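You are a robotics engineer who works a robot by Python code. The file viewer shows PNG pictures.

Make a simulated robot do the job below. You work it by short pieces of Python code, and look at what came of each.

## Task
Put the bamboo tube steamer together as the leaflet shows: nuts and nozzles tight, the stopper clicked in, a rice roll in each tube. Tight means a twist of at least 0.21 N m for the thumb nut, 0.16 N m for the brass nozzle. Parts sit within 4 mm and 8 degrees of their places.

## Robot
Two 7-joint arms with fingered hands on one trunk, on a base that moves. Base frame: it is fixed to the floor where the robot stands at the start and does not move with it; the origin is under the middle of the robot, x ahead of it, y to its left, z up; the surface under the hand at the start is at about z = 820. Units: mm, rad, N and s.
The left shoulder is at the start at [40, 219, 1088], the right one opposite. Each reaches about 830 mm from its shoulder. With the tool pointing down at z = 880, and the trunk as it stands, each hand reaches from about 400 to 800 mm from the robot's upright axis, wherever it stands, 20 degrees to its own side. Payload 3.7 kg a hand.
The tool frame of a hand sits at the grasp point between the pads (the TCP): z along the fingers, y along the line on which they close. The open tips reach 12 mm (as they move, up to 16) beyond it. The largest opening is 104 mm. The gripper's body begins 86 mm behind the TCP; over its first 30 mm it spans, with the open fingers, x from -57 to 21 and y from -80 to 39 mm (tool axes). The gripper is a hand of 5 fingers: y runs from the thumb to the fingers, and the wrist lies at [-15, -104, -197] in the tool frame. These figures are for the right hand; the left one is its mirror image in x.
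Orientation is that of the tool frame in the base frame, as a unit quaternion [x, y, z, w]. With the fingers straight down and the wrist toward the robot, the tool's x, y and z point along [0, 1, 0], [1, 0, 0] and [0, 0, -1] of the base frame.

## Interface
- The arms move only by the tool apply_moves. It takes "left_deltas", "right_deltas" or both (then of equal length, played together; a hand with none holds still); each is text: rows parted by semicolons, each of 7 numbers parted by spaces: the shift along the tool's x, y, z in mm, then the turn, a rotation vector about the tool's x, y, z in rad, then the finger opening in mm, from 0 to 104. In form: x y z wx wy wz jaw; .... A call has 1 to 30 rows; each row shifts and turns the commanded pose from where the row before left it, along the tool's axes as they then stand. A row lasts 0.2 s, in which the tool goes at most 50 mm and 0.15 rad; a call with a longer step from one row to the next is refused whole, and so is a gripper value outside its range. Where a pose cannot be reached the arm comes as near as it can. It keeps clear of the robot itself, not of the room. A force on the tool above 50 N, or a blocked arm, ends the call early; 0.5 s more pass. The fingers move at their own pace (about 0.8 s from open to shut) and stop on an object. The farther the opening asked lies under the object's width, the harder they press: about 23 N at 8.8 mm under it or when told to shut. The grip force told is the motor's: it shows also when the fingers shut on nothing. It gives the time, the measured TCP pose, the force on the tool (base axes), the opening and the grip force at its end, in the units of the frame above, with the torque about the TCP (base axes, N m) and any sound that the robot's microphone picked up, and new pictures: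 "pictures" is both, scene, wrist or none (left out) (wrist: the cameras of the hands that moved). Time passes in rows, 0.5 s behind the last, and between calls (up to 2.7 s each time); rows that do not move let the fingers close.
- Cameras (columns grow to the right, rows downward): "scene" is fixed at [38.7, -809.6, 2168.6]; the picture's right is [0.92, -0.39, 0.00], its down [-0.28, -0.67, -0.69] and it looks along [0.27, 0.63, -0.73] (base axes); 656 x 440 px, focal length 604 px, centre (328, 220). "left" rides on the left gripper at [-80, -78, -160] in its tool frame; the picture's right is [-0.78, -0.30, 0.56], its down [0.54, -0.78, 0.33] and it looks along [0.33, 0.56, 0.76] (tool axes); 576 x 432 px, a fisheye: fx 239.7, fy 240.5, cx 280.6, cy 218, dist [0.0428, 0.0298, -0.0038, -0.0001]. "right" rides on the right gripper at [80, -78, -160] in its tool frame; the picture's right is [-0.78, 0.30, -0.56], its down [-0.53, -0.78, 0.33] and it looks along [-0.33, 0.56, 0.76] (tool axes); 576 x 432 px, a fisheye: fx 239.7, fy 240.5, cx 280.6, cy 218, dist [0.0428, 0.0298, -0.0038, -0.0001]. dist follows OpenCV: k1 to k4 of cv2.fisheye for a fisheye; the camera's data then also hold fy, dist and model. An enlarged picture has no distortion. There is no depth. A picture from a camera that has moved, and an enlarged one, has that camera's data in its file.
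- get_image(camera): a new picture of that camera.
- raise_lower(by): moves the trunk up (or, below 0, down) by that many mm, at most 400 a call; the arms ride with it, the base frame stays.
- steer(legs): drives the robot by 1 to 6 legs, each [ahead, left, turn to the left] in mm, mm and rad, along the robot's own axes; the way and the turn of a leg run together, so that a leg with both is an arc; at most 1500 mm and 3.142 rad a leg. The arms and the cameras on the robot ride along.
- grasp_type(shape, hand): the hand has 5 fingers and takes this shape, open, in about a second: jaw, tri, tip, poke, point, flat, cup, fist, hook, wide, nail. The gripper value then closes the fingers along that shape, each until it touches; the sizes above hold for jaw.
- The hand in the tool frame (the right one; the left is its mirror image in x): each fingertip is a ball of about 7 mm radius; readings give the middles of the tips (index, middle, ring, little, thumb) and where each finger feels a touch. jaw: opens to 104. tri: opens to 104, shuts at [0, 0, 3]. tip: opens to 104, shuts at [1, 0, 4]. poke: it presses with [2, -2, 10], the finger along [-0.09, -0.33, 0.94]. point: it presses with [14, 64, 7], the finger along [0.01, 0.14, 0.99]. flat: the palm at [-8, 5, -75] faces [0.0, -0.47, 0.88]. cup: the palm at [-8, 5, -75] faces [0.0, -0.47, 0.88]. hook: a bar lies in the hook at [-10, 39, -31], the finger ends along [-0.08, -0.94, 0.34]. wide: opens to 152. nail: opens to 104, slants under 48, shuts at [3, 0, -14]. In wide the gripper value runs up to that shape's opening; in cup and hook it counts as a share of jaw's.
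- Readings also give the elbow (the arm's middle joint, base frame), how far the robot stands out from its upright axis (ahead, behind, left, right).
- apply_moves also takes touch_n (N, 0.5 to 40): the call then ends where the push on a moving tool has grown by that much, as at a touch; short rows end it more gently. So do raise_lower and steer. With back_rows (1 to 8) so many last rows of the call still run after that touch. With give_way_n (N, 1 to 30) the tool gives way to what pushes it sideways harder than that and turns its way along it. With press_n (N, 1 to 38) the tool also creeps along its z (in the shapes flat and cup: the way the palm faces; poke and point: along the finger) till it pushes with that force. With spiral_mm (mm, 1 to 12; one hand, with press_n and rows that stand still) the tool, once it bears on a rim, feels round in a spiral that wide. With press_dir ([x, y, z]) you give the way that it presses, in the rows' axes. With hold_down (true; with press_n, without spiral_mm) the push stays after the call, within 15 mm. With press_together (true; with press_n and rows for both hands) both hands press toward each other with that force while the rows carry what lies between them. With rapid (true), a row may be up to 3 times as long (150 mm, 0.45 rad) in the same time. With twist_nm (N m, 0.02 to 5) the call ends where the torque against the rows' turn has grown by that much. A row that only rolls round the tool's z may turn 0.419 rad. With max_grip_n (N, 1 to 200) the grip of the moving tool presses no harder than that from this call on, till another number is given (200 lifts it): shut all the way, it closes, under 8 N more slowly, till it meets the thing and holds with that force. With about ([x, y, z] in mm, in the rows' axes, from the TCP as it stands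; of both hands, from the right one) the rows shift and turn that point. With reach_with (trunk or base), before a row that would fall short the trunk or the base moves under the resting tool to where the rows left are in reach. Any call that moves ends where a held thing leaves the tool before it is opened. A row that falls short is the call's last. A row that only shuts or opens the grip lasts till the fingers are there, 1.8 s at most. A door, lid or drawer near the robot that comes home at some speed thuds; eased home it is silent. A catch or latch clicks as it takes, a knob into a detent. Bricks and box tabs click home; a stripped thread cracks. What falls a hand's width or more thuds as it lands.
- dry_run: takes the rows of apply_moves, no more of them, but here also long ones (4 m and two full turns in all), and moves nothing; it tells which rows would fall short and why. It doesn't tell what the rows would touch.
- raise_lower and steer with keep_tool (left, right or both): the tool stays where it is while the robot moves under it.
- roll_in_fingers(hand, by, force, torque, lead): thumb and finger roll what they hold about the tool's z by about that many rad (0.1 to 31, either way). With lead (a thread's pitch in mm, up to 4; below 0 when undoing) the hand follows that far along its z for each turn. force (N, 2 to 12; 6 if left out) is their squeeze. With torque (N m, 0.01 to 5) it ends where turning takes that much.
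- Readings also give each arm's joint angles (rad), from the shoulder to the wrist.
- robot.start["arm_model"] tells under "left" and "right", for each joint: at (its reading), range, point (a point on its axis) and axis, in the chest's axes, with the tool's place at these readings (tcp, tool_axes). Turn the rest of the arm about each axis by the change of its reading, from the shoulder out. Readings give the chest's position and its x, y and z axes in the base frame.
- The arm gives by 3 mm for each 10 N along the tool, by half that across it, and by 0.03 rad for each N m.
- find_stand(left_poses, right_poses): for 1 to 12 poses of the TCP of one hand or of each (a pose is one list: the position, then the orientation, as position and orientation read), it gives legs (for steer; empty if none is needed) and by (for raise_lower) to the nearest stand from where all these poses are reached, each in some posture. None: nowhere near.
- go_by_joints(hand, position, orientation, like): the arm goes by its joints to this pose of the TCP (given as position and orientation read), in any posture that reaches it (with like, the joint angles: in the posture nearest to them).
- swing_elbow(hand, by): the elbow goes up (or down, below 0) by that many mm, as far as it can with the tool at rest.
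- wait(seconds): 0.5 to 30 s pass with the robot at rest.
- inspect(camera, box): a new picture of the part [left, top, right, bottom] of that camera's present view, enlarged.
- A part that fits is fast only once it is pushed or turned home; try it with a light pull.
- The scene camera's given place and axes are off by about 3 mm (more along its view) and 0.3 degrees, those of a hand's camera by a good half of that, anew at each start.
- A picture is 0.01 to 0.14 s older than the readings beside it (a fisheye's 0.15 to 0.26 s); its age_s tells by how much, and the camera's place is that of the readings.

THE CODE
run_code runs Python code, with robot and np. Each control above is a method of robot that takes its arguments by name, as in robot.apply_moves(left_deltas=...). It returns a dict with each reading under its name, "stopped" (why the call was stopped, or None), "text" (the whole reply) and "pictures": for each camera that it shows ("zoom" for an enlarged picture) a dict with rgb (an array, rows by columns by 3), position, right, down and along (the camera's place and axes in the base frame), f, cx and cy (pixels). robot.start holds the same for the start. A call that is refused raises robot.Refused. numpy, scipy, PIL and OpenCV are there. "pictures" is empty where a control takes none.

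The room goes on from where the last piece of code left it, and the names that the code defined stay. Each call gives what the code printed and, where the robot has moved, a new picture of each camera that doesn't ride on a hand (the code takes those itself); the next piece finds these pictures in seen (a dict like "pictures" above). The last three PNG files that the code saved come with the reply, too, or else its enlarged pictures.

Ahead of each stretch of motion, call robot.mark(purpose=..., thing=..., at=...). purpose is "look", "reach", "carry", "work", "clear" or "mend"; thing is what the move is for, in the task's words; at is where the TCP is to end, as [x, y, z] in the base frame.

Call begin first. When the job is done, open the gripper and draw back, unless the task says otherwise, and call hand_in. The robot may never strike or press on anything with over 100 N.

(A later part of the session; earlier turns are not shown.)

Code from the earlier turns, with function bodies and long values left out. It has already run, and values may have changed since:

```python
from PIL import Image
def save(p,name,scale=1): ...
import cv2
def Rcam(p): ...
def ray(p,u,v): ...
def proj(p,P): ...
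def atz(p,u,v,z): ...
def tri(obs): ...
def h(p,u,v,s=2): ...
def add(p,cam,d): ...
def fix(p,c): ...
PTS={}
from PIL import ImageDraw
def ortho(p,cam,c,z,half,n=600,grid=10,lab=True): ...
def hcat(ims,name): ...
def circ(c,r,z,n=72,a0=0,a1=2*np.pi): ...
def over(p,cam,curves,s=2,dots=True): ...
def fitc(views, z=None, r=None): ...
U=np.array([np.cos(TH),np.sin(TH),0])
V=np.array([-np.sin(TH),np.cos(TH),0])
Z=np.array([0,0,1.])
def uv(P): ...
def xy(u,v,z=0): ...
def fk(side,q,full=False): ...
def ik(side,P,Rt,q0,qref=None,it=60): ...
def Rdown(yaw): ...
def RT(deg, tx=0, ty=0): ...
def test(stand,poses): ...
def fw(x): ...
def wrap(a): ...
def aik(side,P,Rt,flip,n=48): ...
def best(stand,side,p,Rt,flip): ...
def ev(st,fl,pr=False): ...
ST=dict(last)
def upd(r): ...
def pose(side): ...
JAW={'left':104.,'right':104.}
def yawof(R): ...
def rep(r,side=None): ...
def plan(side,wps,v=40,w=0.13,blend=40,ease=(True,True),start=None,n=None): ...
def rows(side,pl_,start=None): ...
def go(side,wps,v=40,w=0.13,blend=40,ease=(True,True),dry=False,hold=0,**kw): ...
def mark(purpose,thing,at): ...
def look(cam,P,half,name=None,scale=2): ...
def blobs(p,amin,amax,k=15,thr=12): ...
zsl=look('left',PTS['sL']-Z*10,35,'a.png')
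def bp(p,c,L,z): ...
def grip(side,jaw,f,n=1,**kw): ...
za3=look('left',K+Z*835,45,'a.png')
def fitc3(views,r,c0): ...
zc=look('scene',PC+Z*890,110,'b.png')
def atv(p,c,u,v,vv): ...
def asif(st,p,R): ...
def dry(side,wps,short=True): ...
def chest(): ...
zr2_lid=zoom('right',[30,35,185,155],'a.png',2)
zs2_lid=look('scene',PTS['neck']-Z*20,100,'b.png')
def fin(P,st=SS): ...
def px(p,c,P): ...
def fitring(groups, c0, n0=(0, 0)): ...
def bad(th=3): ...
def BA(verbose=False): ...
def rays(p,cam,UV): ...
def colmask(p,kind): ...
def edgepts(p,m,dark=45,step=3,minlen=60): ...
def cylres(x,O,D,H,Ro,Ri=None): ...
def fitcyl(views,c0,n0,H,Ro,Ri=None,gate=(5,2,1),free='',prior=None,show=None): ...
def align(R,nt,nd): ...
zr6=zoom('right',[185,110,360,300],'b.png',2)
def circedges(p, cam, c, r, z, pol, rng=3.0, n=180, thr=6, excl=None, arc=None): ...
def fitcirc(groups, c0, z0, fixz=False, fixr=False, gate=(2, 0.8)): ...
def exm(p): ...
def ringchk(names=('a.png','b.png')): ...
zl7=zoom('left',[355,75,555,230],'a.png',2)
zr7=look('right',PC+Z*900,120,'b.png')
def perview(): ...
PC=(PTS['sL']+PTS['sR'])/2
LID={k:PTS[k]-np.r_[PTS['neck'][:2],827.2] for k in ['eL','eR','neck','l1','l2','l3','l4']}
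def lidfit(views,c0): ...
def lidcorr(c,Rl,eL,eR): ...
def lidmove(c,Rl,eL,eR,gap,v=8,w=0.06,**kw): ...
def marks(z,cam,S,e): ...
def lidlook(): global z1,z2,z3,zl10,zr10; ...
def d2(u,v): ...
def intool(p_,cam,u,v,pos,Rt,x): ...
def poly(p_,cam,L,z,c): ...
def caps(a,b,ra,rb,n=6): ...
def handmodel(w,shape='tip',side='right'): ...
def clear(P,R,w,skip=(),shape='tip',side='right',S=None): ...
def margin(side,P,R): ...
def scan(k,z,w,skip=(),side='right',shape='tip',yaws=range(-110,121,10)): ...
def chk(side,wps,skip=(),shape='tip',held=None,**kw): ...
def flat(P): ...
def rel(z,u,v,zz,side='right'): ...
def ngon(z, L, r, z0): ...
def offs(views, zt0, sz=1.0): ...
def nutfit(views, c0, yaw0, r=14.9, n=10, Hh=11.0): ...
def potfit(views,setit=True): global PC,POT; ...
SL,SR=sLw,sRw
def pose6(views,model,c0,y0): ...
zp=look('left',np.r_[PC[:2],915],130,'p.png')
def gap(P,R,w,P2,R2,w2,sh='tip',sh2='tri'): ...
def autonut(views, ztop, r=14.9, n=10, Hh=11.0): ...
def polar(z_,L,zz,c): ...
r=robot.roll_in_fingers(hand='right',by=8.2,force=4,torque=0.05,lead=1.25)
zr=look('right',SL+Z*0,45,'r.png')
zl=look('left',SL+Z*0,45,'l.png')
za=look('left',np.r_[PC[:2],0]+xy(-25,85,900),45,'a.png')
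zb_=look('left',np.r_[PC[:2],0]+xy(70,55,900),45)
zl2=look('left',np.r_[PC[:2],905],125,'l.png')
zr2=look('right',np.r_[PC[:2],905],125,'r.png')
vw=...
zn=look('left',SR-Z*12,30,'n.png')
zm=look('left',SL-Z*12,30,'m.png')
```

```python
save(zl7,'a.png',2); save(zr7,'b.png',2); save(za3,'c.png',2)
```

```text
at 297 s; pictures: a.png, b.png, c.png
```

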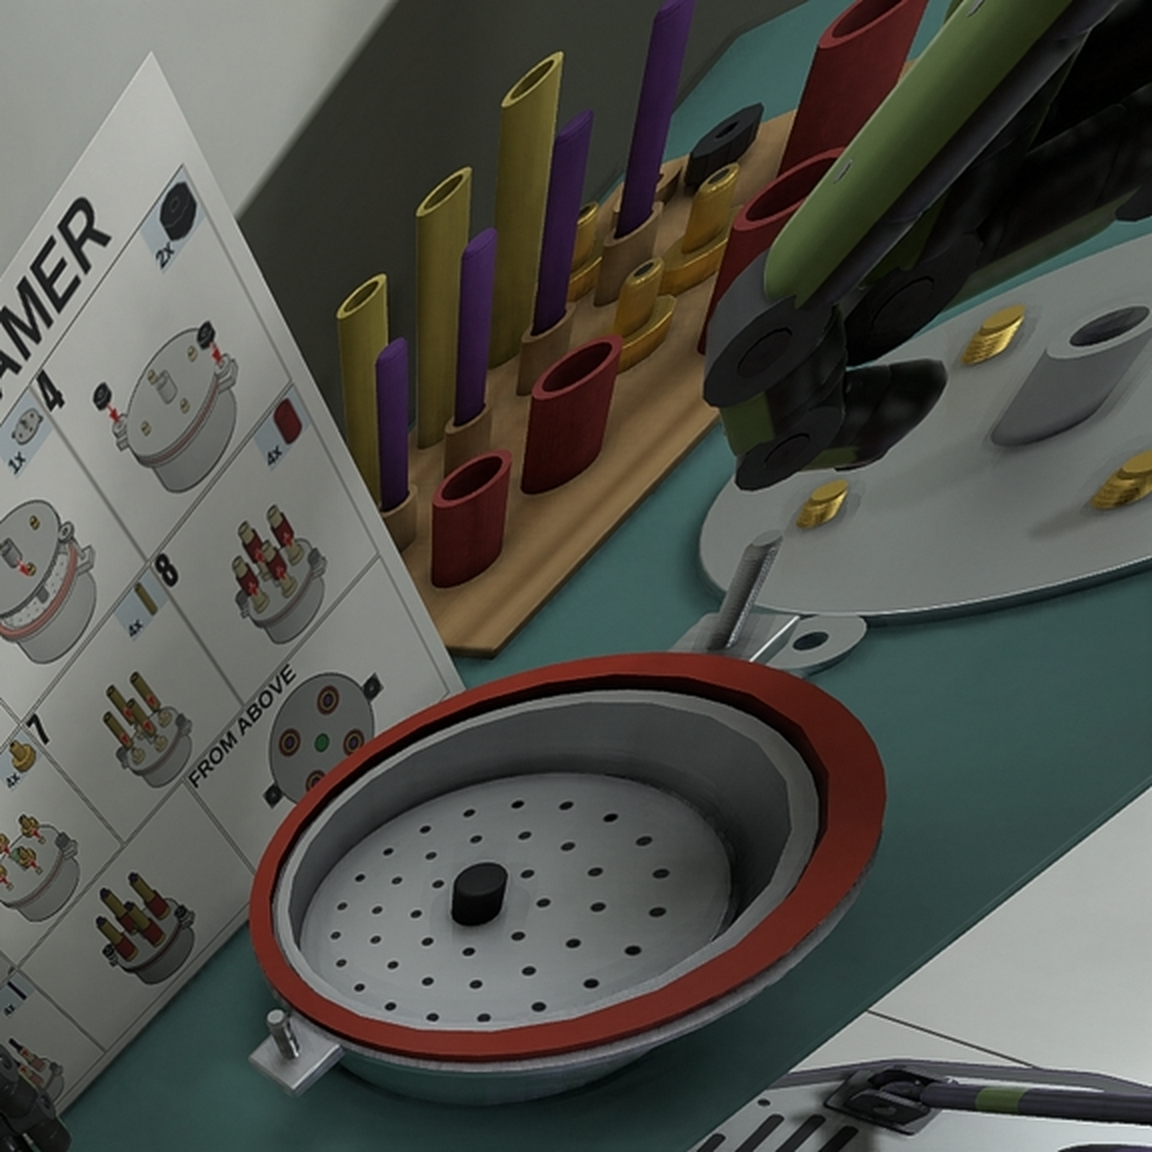

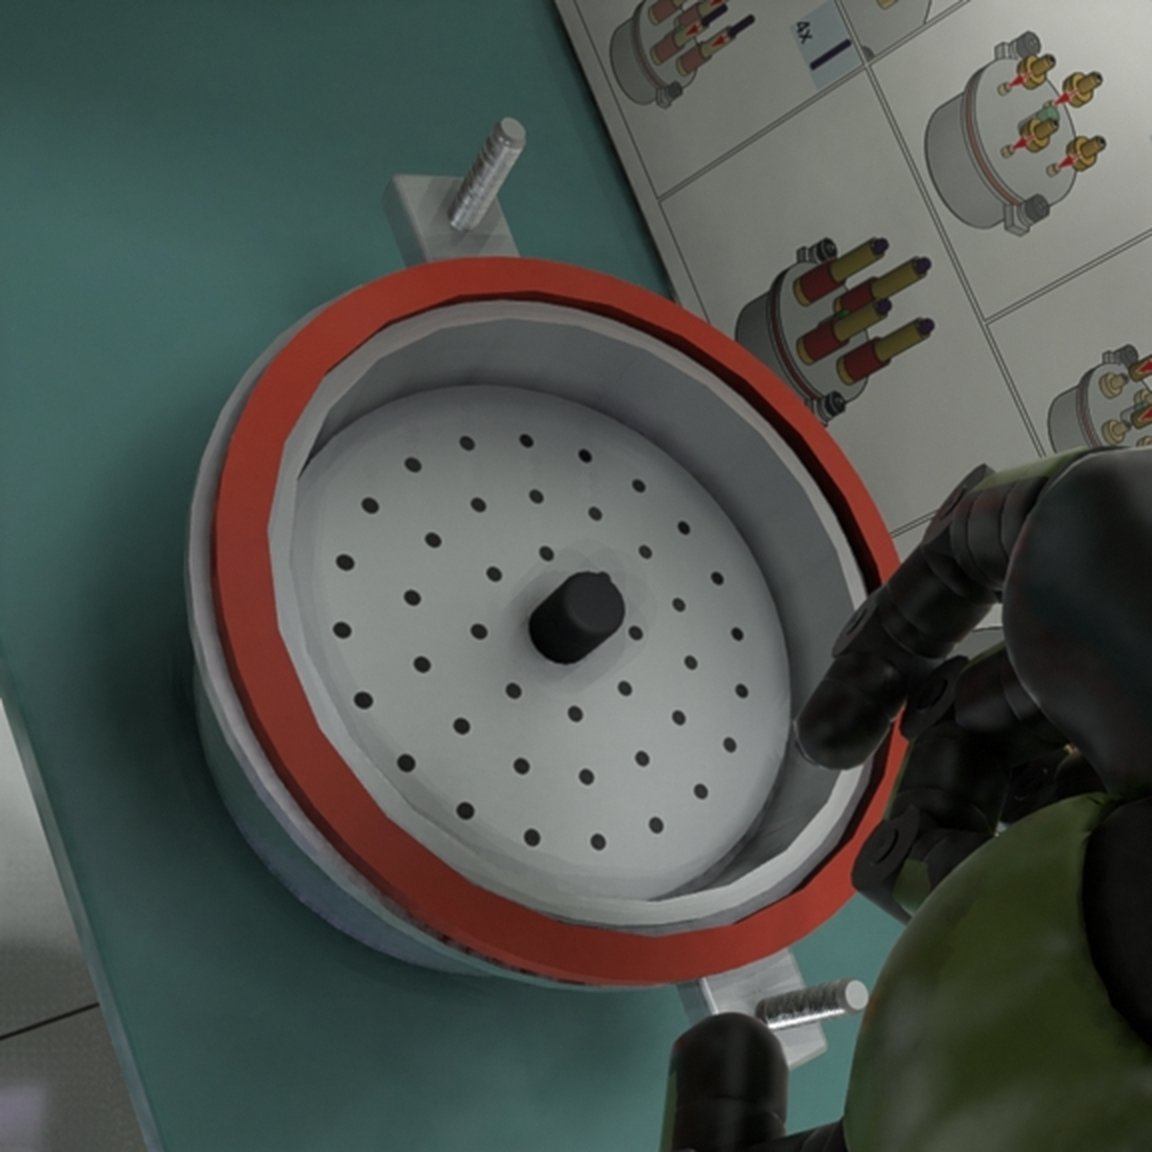

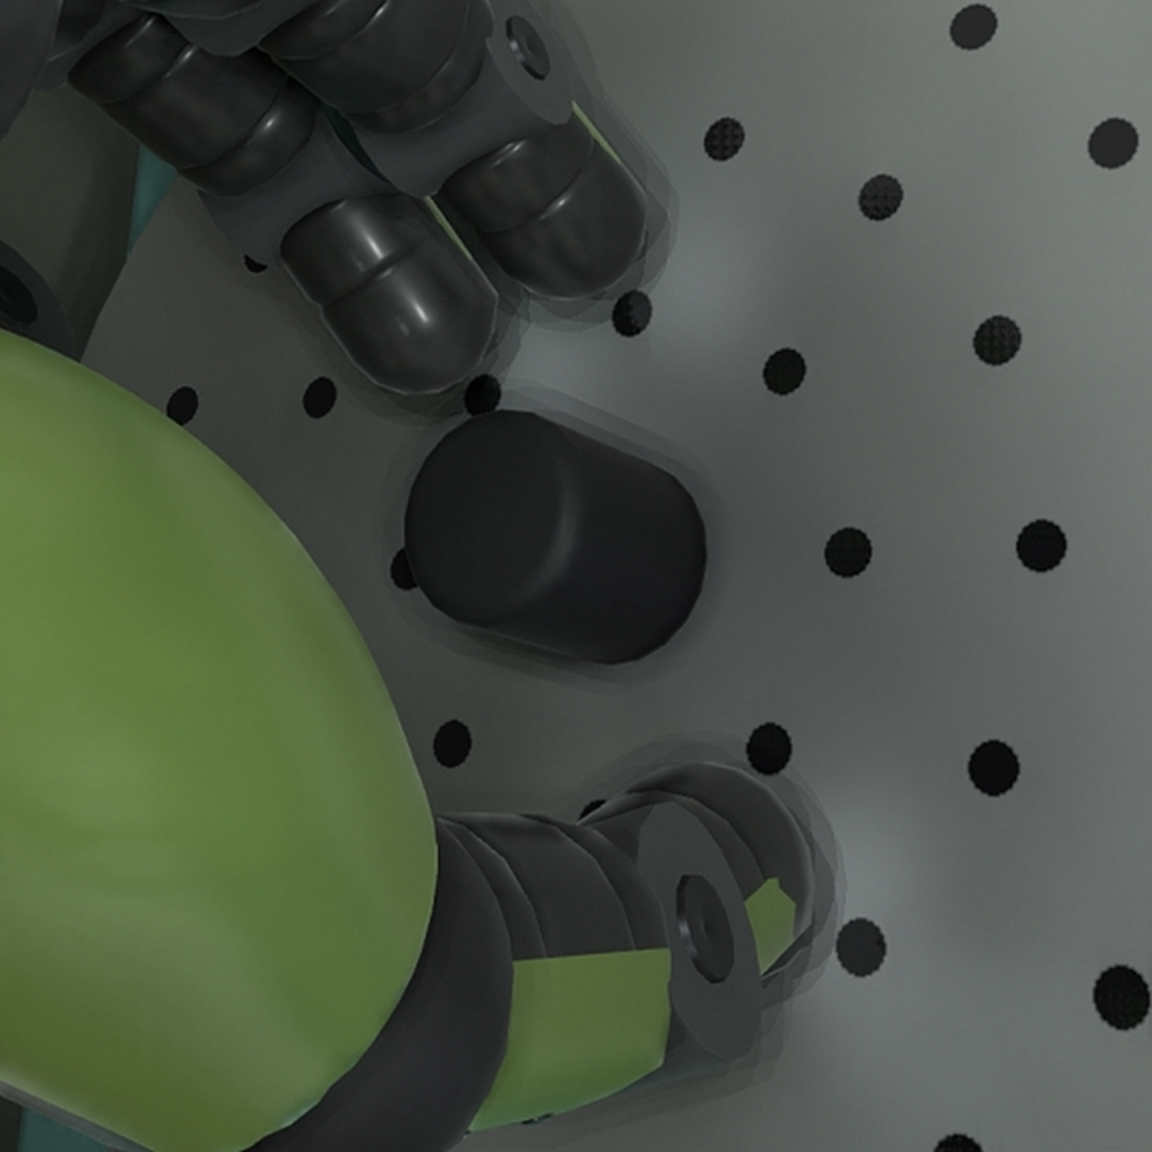

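```python
def orthoimg(z_,c,zz,half,s=5):
    g=np.arange(-half,half,1/s); A,B=np.meshgrid(g,g); P=np.r_[c[:2],zz]+(-B.reshape(-1,1))*U+(-A.reshape(-1,1))*V
    q=fix(z_,z_.get('cam','right')); m=proj(q,P).astype(np.float32)
    return cv2.remap(z_['rgb'],m[:,0].reshape(A.shape),m[:,1].reshape(A.shape),cv2.INTER_CUBIC)
def unwrap(z_,cam,c,zz,r0=70,r1=100,a0=0,a1=360,s=12,sa=4):
    A,Rr_=np.meshgrid(np.radians(np.arange(a0,a1,1/sa)),np.arange(r1,r0,-1/s)); P=np.r_[c[:2],zz]+(Rr_*np.cos(A)).reshape(-1,1)*U+(Rr_*np.sin(A)).reshape(-1,1)*V
    m=proj(fix(z_,cam),P).astype(np.float32); im=cv2.remap(z_['rgb'],m[:,0].reshape(A.shape),m[:,1].reshape(A.shape),cv2.INTER_CUBIC)
    im=np.clip(255*(im/255.)**0.7,0,255).astype(np.uint8)
    for r_ in range(r0+5,r1,5): im[int((r1-r_)*s),::12]=(0,255,255)
    for a in range(a0,a1,30): im[::6,int((a-a0)*sa)]=(255,255,0)
    return im
sl=atz(fix(zr7,'right'),*h(zr7,511,131)[1:],929.3); sr=atz(fix(zr7,'right'),*h(zr7,854,996)[1:],929.3); c7=(sl+sr)/2; print(uv(sl),uv(sr),np.linalg.norm(sl-sr),uv(c7))
Image.fromarray(np.vstack([unwrap(zr7,'right',c7,904),unwrap(zr7,'right',c7,899.5),unwrap(zr7,'right',c7,897)])).save('a.png')
sl=atz(fix(zm,'left'),*h(zm,459,493)[1:],929.3); sr=atz(fix(zn,'left'),*h(zn,852,899)[1:],929.3); print(uv(sl),uv(sr),np.linalg.norm(sl-sr)); cn=sl+(sr-sl)/np.linalg.norm(sr-sl)*105.6; print(uv(cn))
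Image.fromarray(np.vstack([np.hstack([unwrap(zb_,'left',cn,zz,85,100,20,70,20,10),unwrap(za,'left',cn,zz,85,100,80,140,20,10)]) for zz in (908.6,904,897)])).save('b.png')
```

```text
[545.96 507.51 929.3 ] [544.07 296.65 929.3 ] 210.86604078117585 [545.02 402.08 929.3 ]
[560.68 515.77 929.3 ] [495.09 314.62 929.3 ] 211.5667700216522
[527.94 415.37 929.3 ]
at 297 s; pictures: a.png, b.png
```

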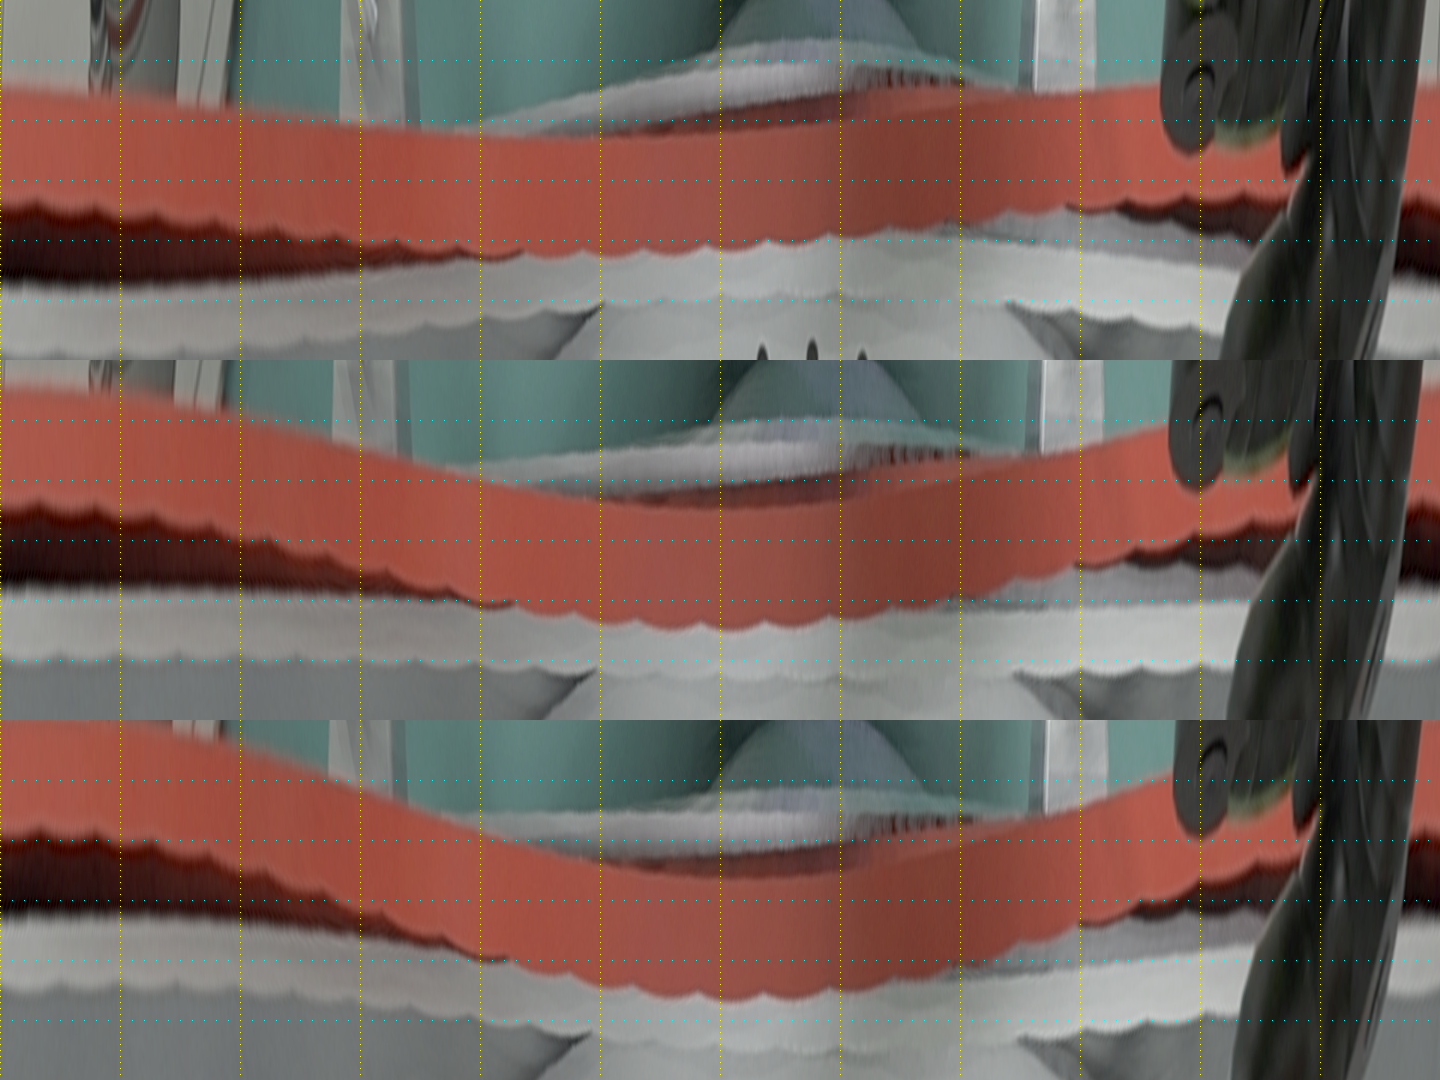

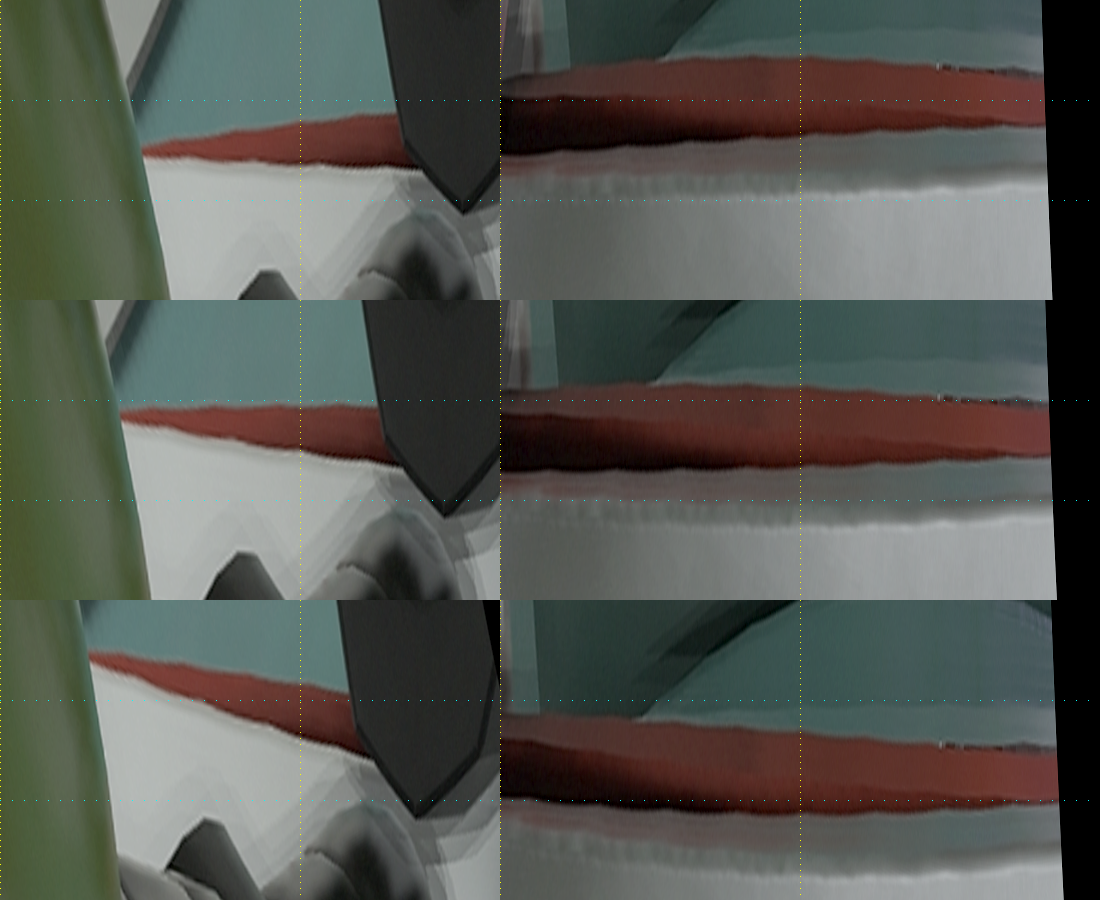

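```python
for k in PTS: print(k,uv(PTS[k]))
save(zr2_lid,'a.png',2); save(zs2_lid,'b.png',2)
Image.fromarray(np.vstack([unwrap(z_,'left',cn,zz,85,100,60,230,14,8) for z_,zz in ((zp,904),(zl2,904),(zp,899),(zl2,899))])).save('c.png')
```

```text
T1 [858.54 180.76 939.41]
T2 [858.89 116.89 939.39]
T3 [858.61  53.01 939.4 ]
T4 [859.02 -10.81 939.4 ]
R1 [807.96 150.38 928.51]
R2 [808.27  86.53 928.51]
R3 [808.24  22.92 928.51]
R4 [808.66 -40.69 928.51]
S1 [740.6  169.77 875.2 ]
S2 [735.99 102.17 875.17]
S3 [703.02  18.79 875.19]
S4 [747.83 -96.62 875.19]
N1 [800.5  186.76 863.87]
N2 [761.31  19.44 863.84]
N3 [766.3  -36.   863.77]
N4 [848.6  -52.57 863.81]
stop [709.44 -33.04 851.62]
A [699.19 -83.46 845.49]
B [ 812.34 -116.29  845.48]
ring [ 846.85 -108.56  839.32]
c1 [ 676.57 -148.75  828.36]
c2 [ 887.33 -147.89  828.36]
c3 [674.02 227.84 828.37]
c4 [886.03 229.58 828.36]
l1 [588.11 149.58 837.87]
l2 [588.71  68.17 837.81]
l3 [506.65  67.29 837.88]
l4 [506.06 148.96 838.02]
neck [547.38 108.76 853.31]
eL [546.43 214.47 827.1 ]
eR [548.47   2.96 827.02]
sL [546.41 507.54 929.26]
knob [568.04 626.52 845.06]
sR [544.87 295.86 929.25]
lf1 [ 821.98  256.3  1084.26]
lf2 [672.29 255.95 823.82]
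lf3 [860.01 254.95 825.26]
h0 [624.44 627.15 824.34]
h1 [613.95 594.12 824.32]
h3 [551.32 573.7  824.37]
h4 [523.3  593.93 824.34]
h5 [512.58 626.82 824.33]
h6 [523.15 659.78 824.34]
h7 [585.67 680.27 824.33]
h8 [613.91 660.08 824.33]
fi [604.28 633.58 892.52]
fm [597.98 650.31 891.51]
P1 [587.76 441.05 919.32]
P2 [586.66 359.34 919.3 ]
P3 [504.98 360.06 919.31]
P4 [505.78 441.91 919.3 ]
NK [546.31 400.71 935.14]
at 297 s; pictures: a.png, b.png, c.png
```

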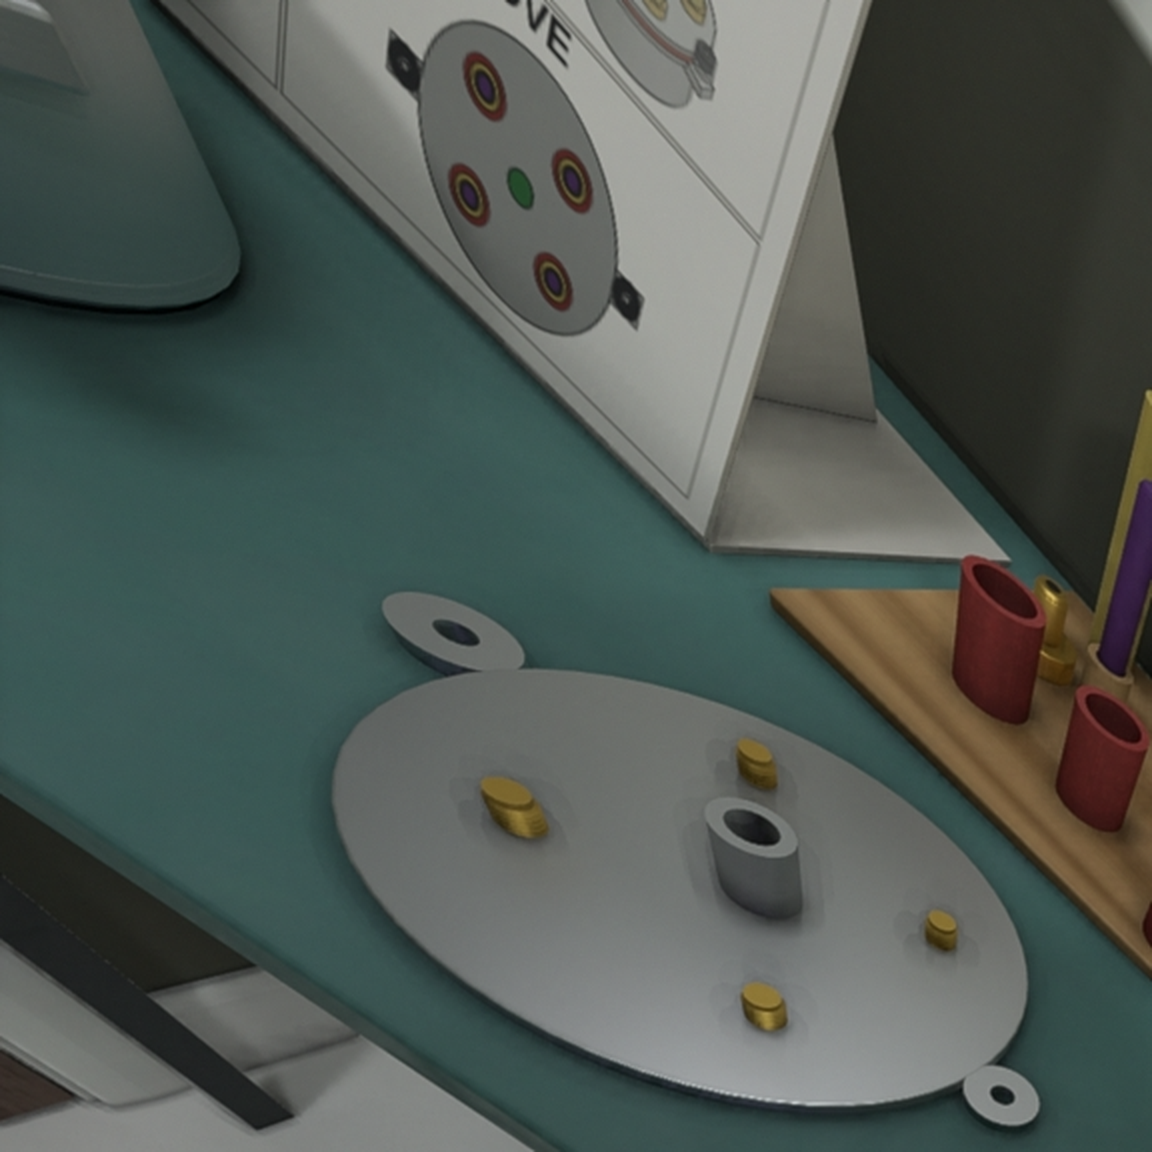

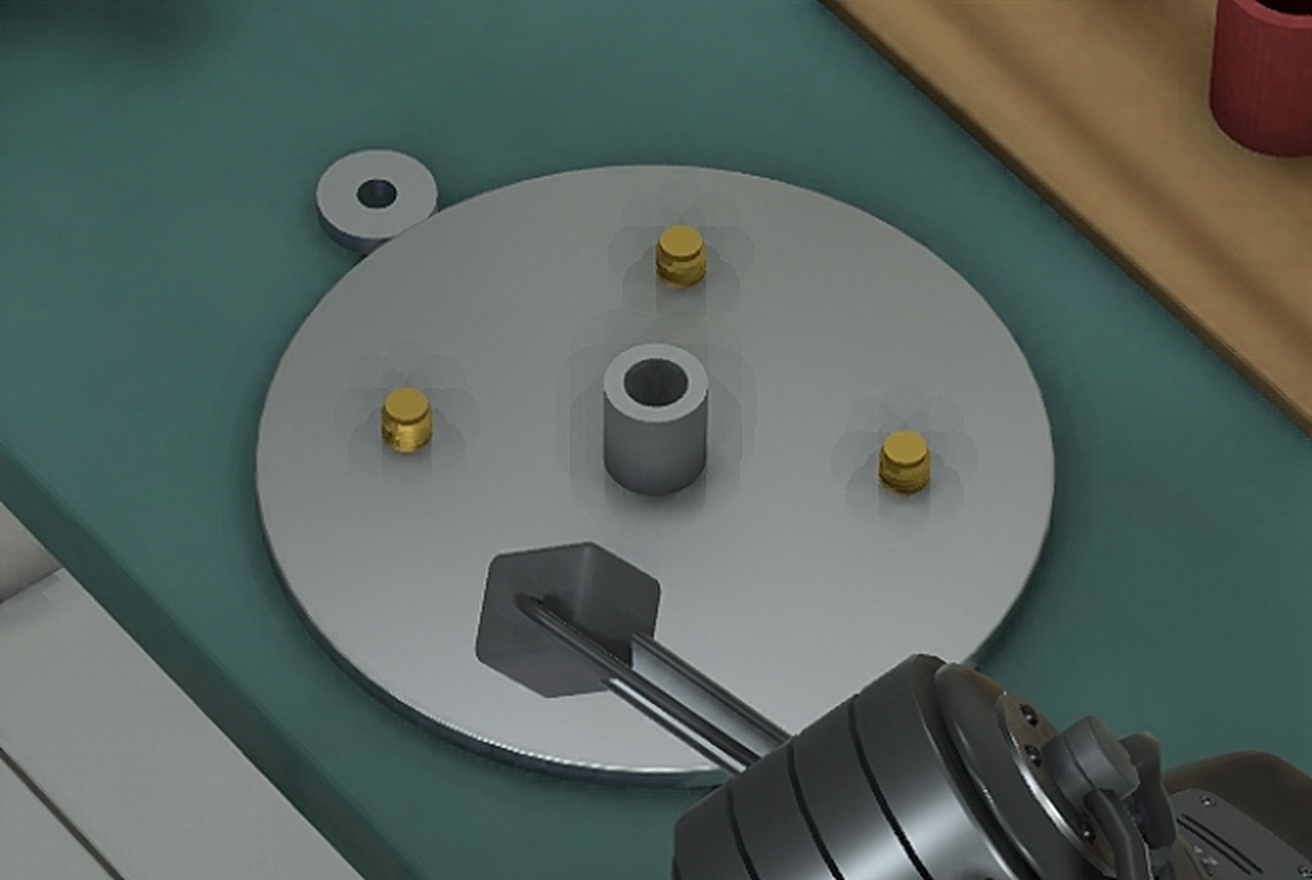

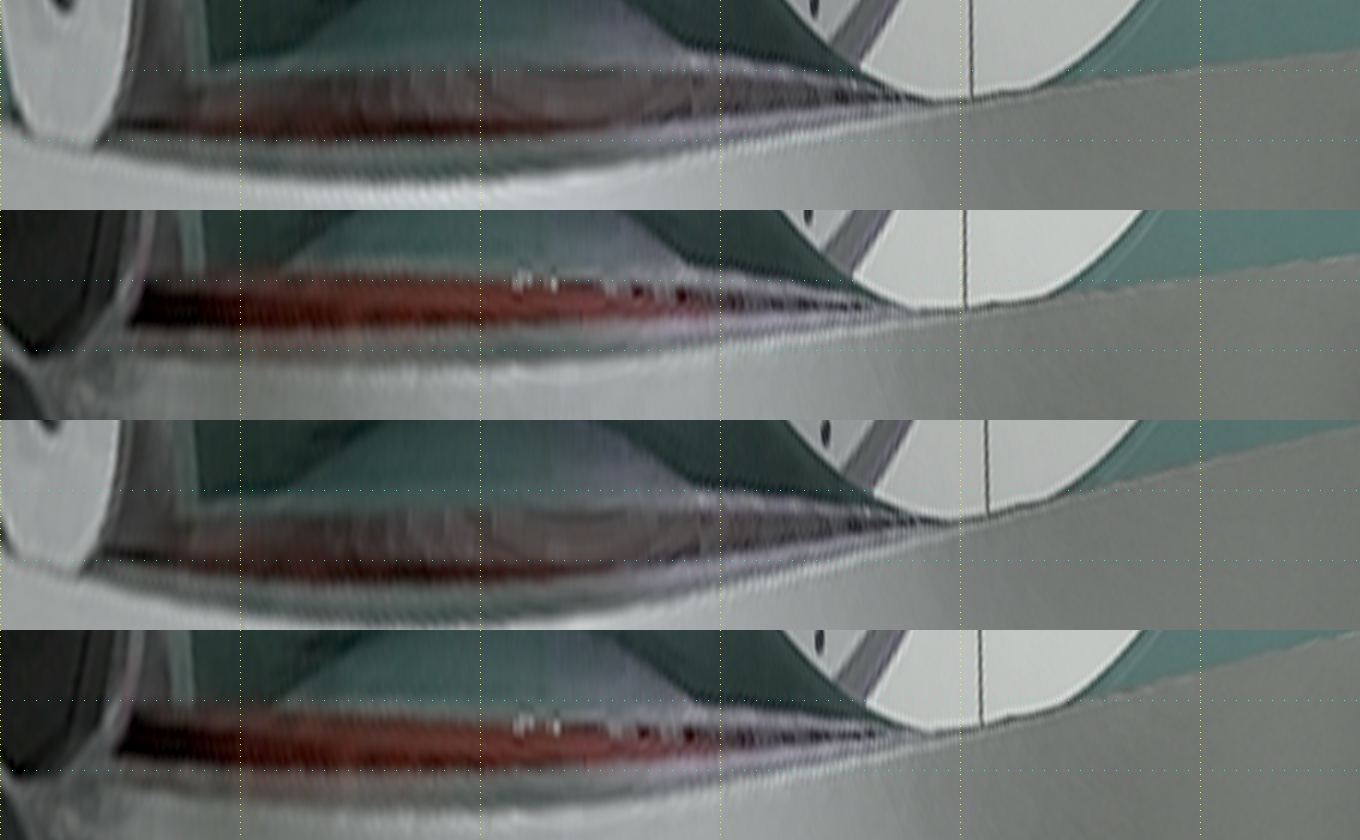

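```python
names=[k for k,v in list(globals().items()) if isinstance(v,dict) and 'rgb' in v]
print(names)
def sheet(names,name,w=260,cols=7):
    rows_=(len(names)+cols-1)//cols; o=Image.new('RGB',(w*cols,w*rows_)); d=ImageDraw.Draw(o)
    for i,k in enumerate(names):
        im=Image.fromarray(globals()[k]['rgb']); im.thumbnail((w,w)); o.paste(im,(i%cols*w,i//cols*w)); d.text((i%cols*w+3,i//cols*w+3),k,fill=(255,255,0))
    o.save(name)
sheet(names[:42],'a.png'); sheet(names[42:84],'b.png')
```

```text
['z', 'pr', 'z1', 'z2', 'z3', 'S0', 'zs_tray', 'zs_tray1', 'zs_tray2', 'zs_pot', 'zs_gask', 'zs_lid', 'zl_pot', 'zr_lid', 'zr_tray', 'zl_tray', 'zl_lid', 'zr_gask', 'zr_pot', 'zl_gask', 's0', 'l0', 'r0', 'zh1', 'pl1', 'pr1', 'zh2', 'zh3', 'zw', 'zc', 'za', 'zb', 'zs_pl', 'zsl', 'zsl2', 'g', 'za2', 'zc2', 'pl2', 'za3', 'zd', 'zg', 'pr2', 'zg2', 'zr2_lid', 'zs2_lid', 'zr2_tray', 'zg3', 'pr3', 'zs', 'zg4', 'zg5', 'zg6', 'pl4', 'pr4', 'zl5', 'zr5', 'zr5b', 'zl6', 'zr6', 'p_', 'zl7', 'zr7', 'zr8', 'zr8n', 'zr9', 'zr10', 'zl10', 'z4', 'zr11', 'zl11', 'zs11', 'zt', 'zl12', 'zr12', 'zs12', 'zl13', 'zr13', 'zp', 'zb2', 'zr', 'zl', 'zl2', 'zr2', 'zb_', 'zn', 'zm']
at 297 s; pictures: a.png, b.png
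```

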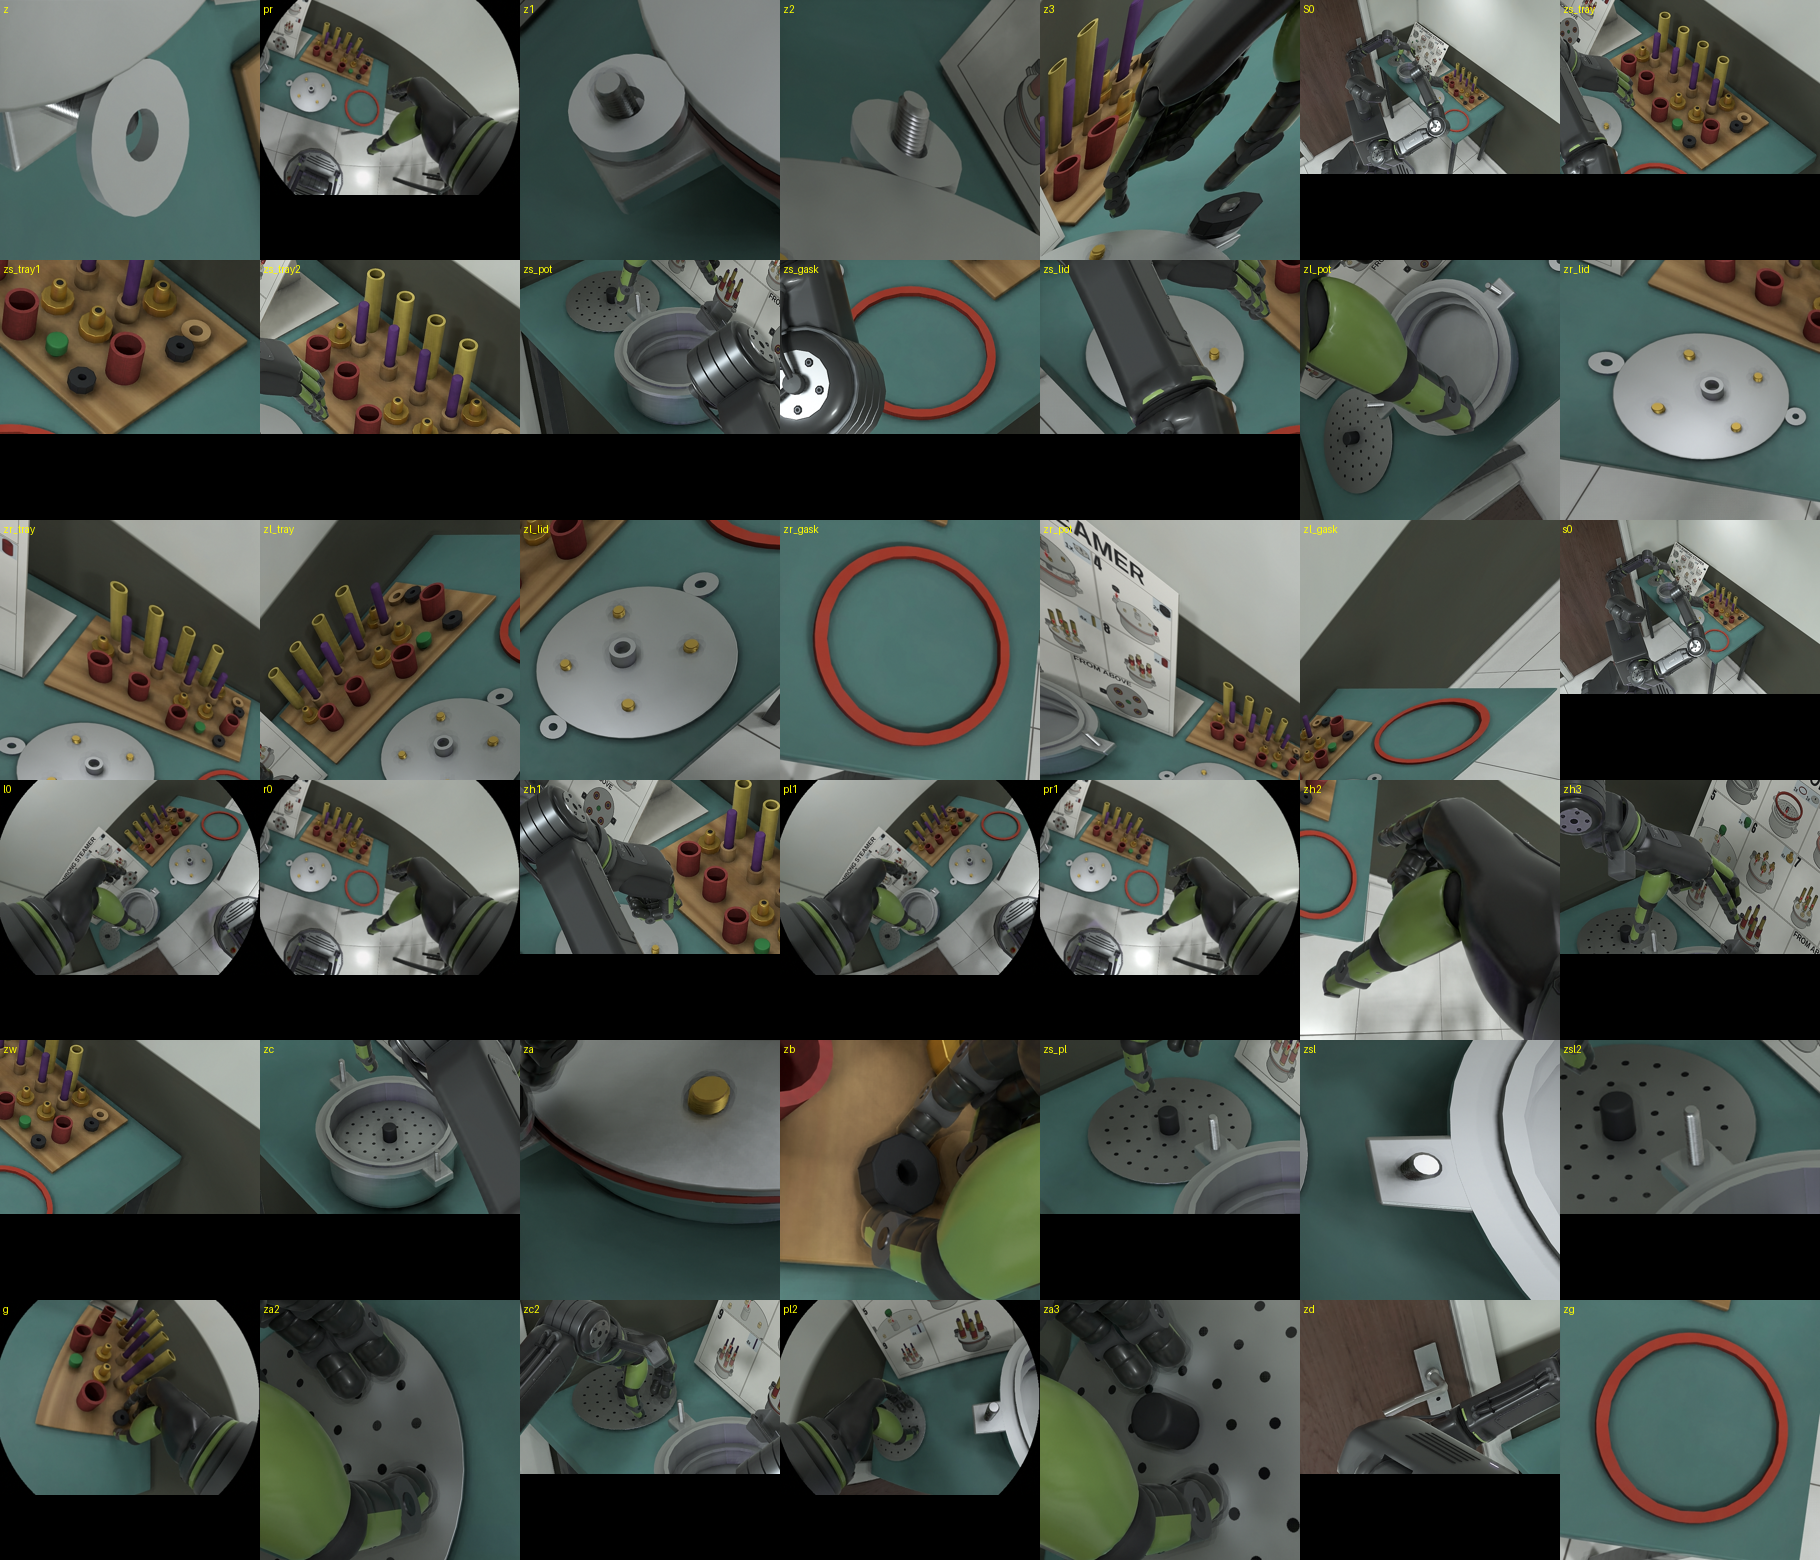

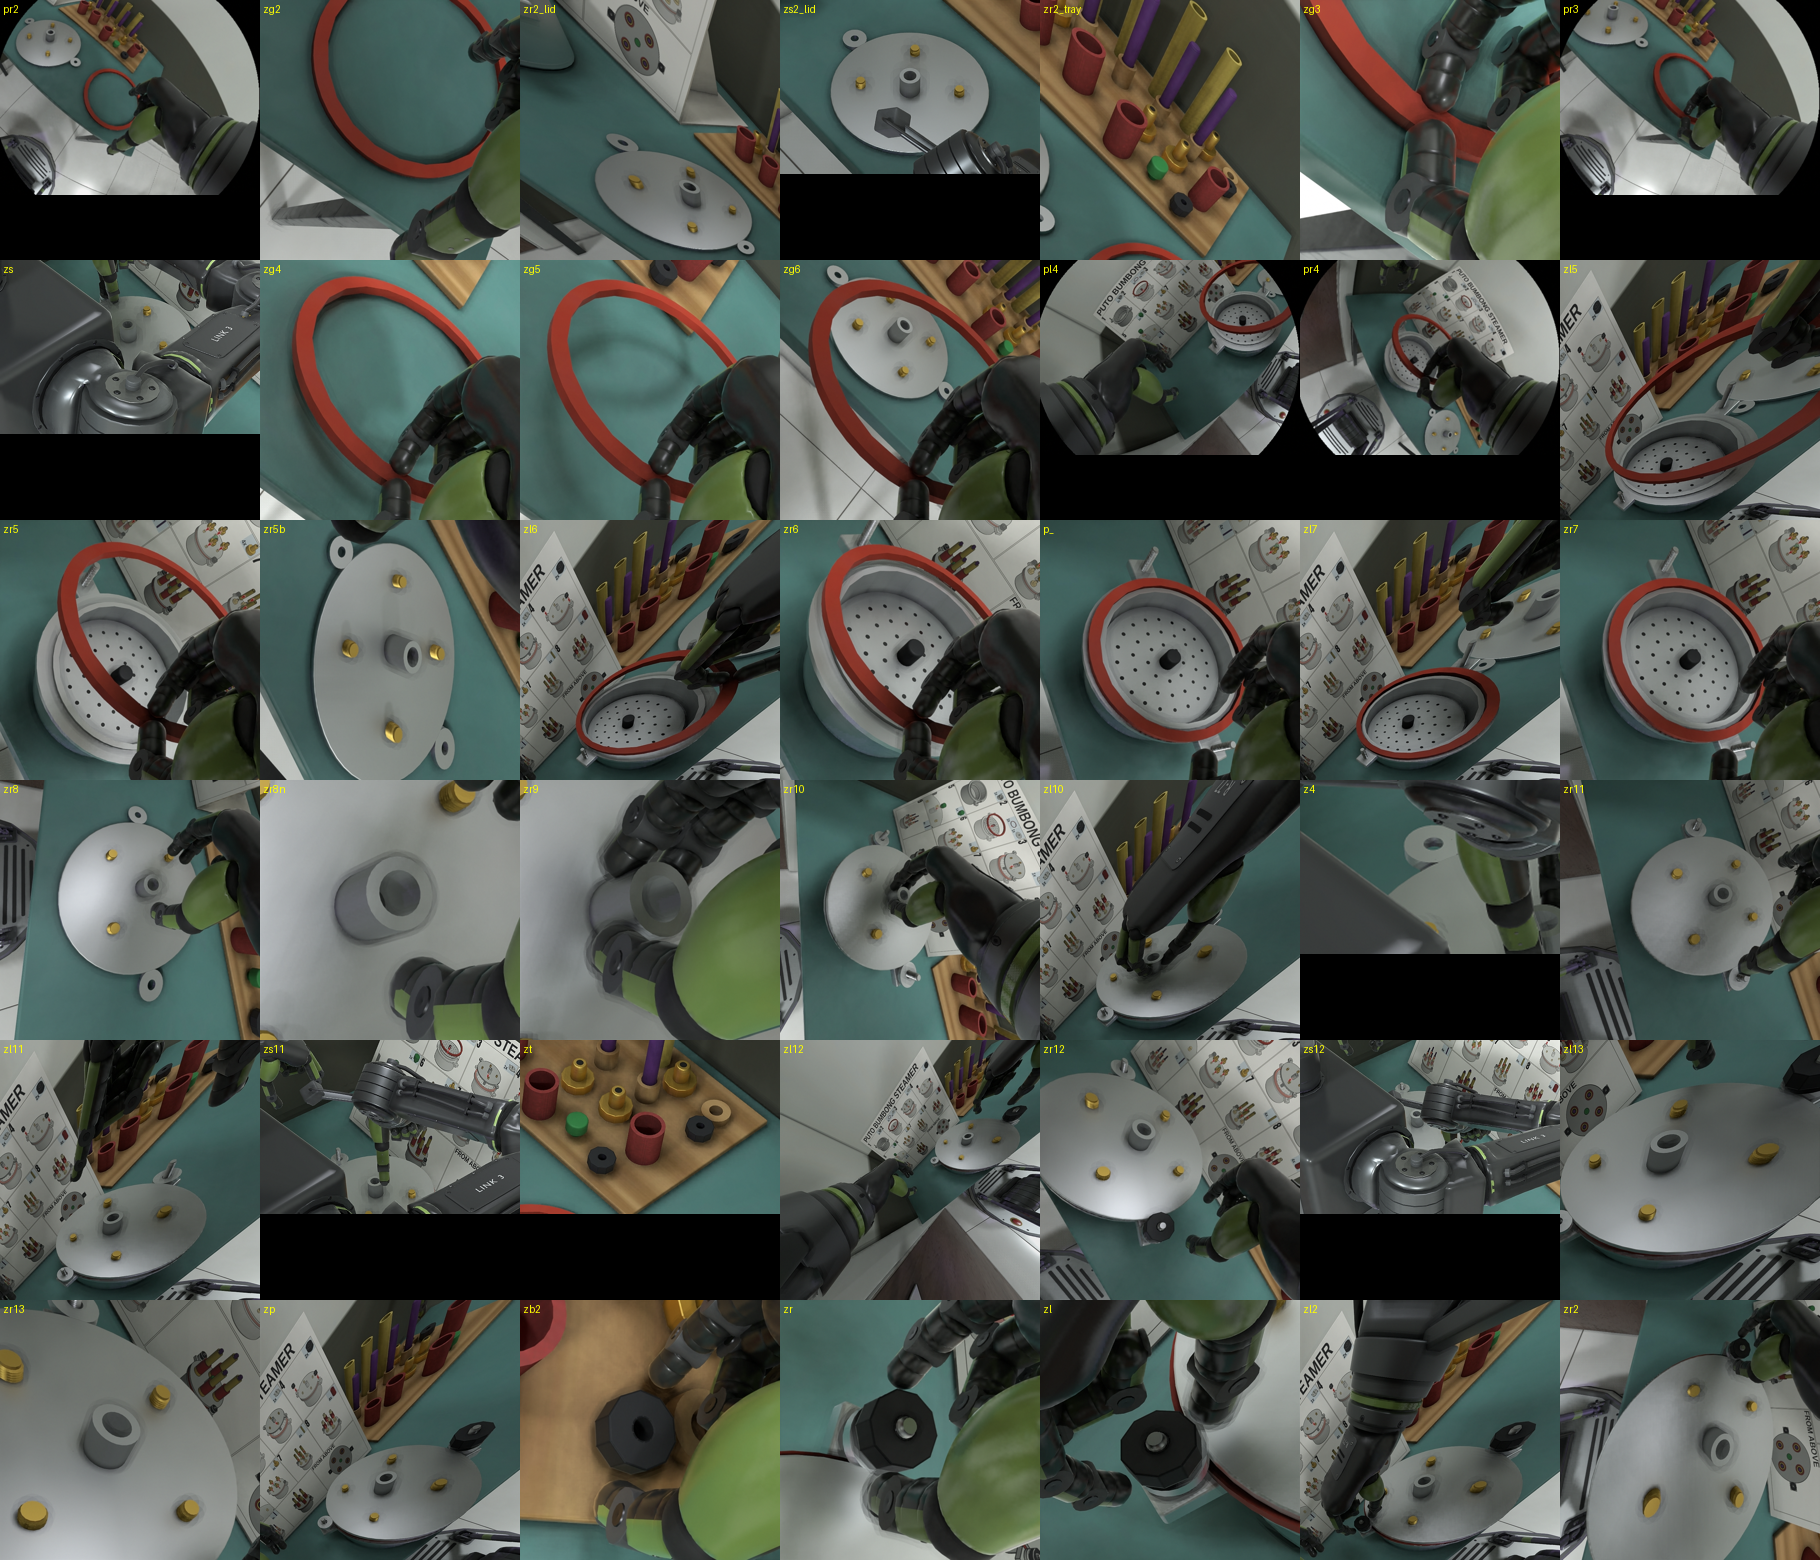

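```python
save(zc,'a.png',2); save(zsl,'b.png',2); save(zr6,'c.png',2)
```

```text
at 297 s; pictures: a.png, b.png, c.png
```

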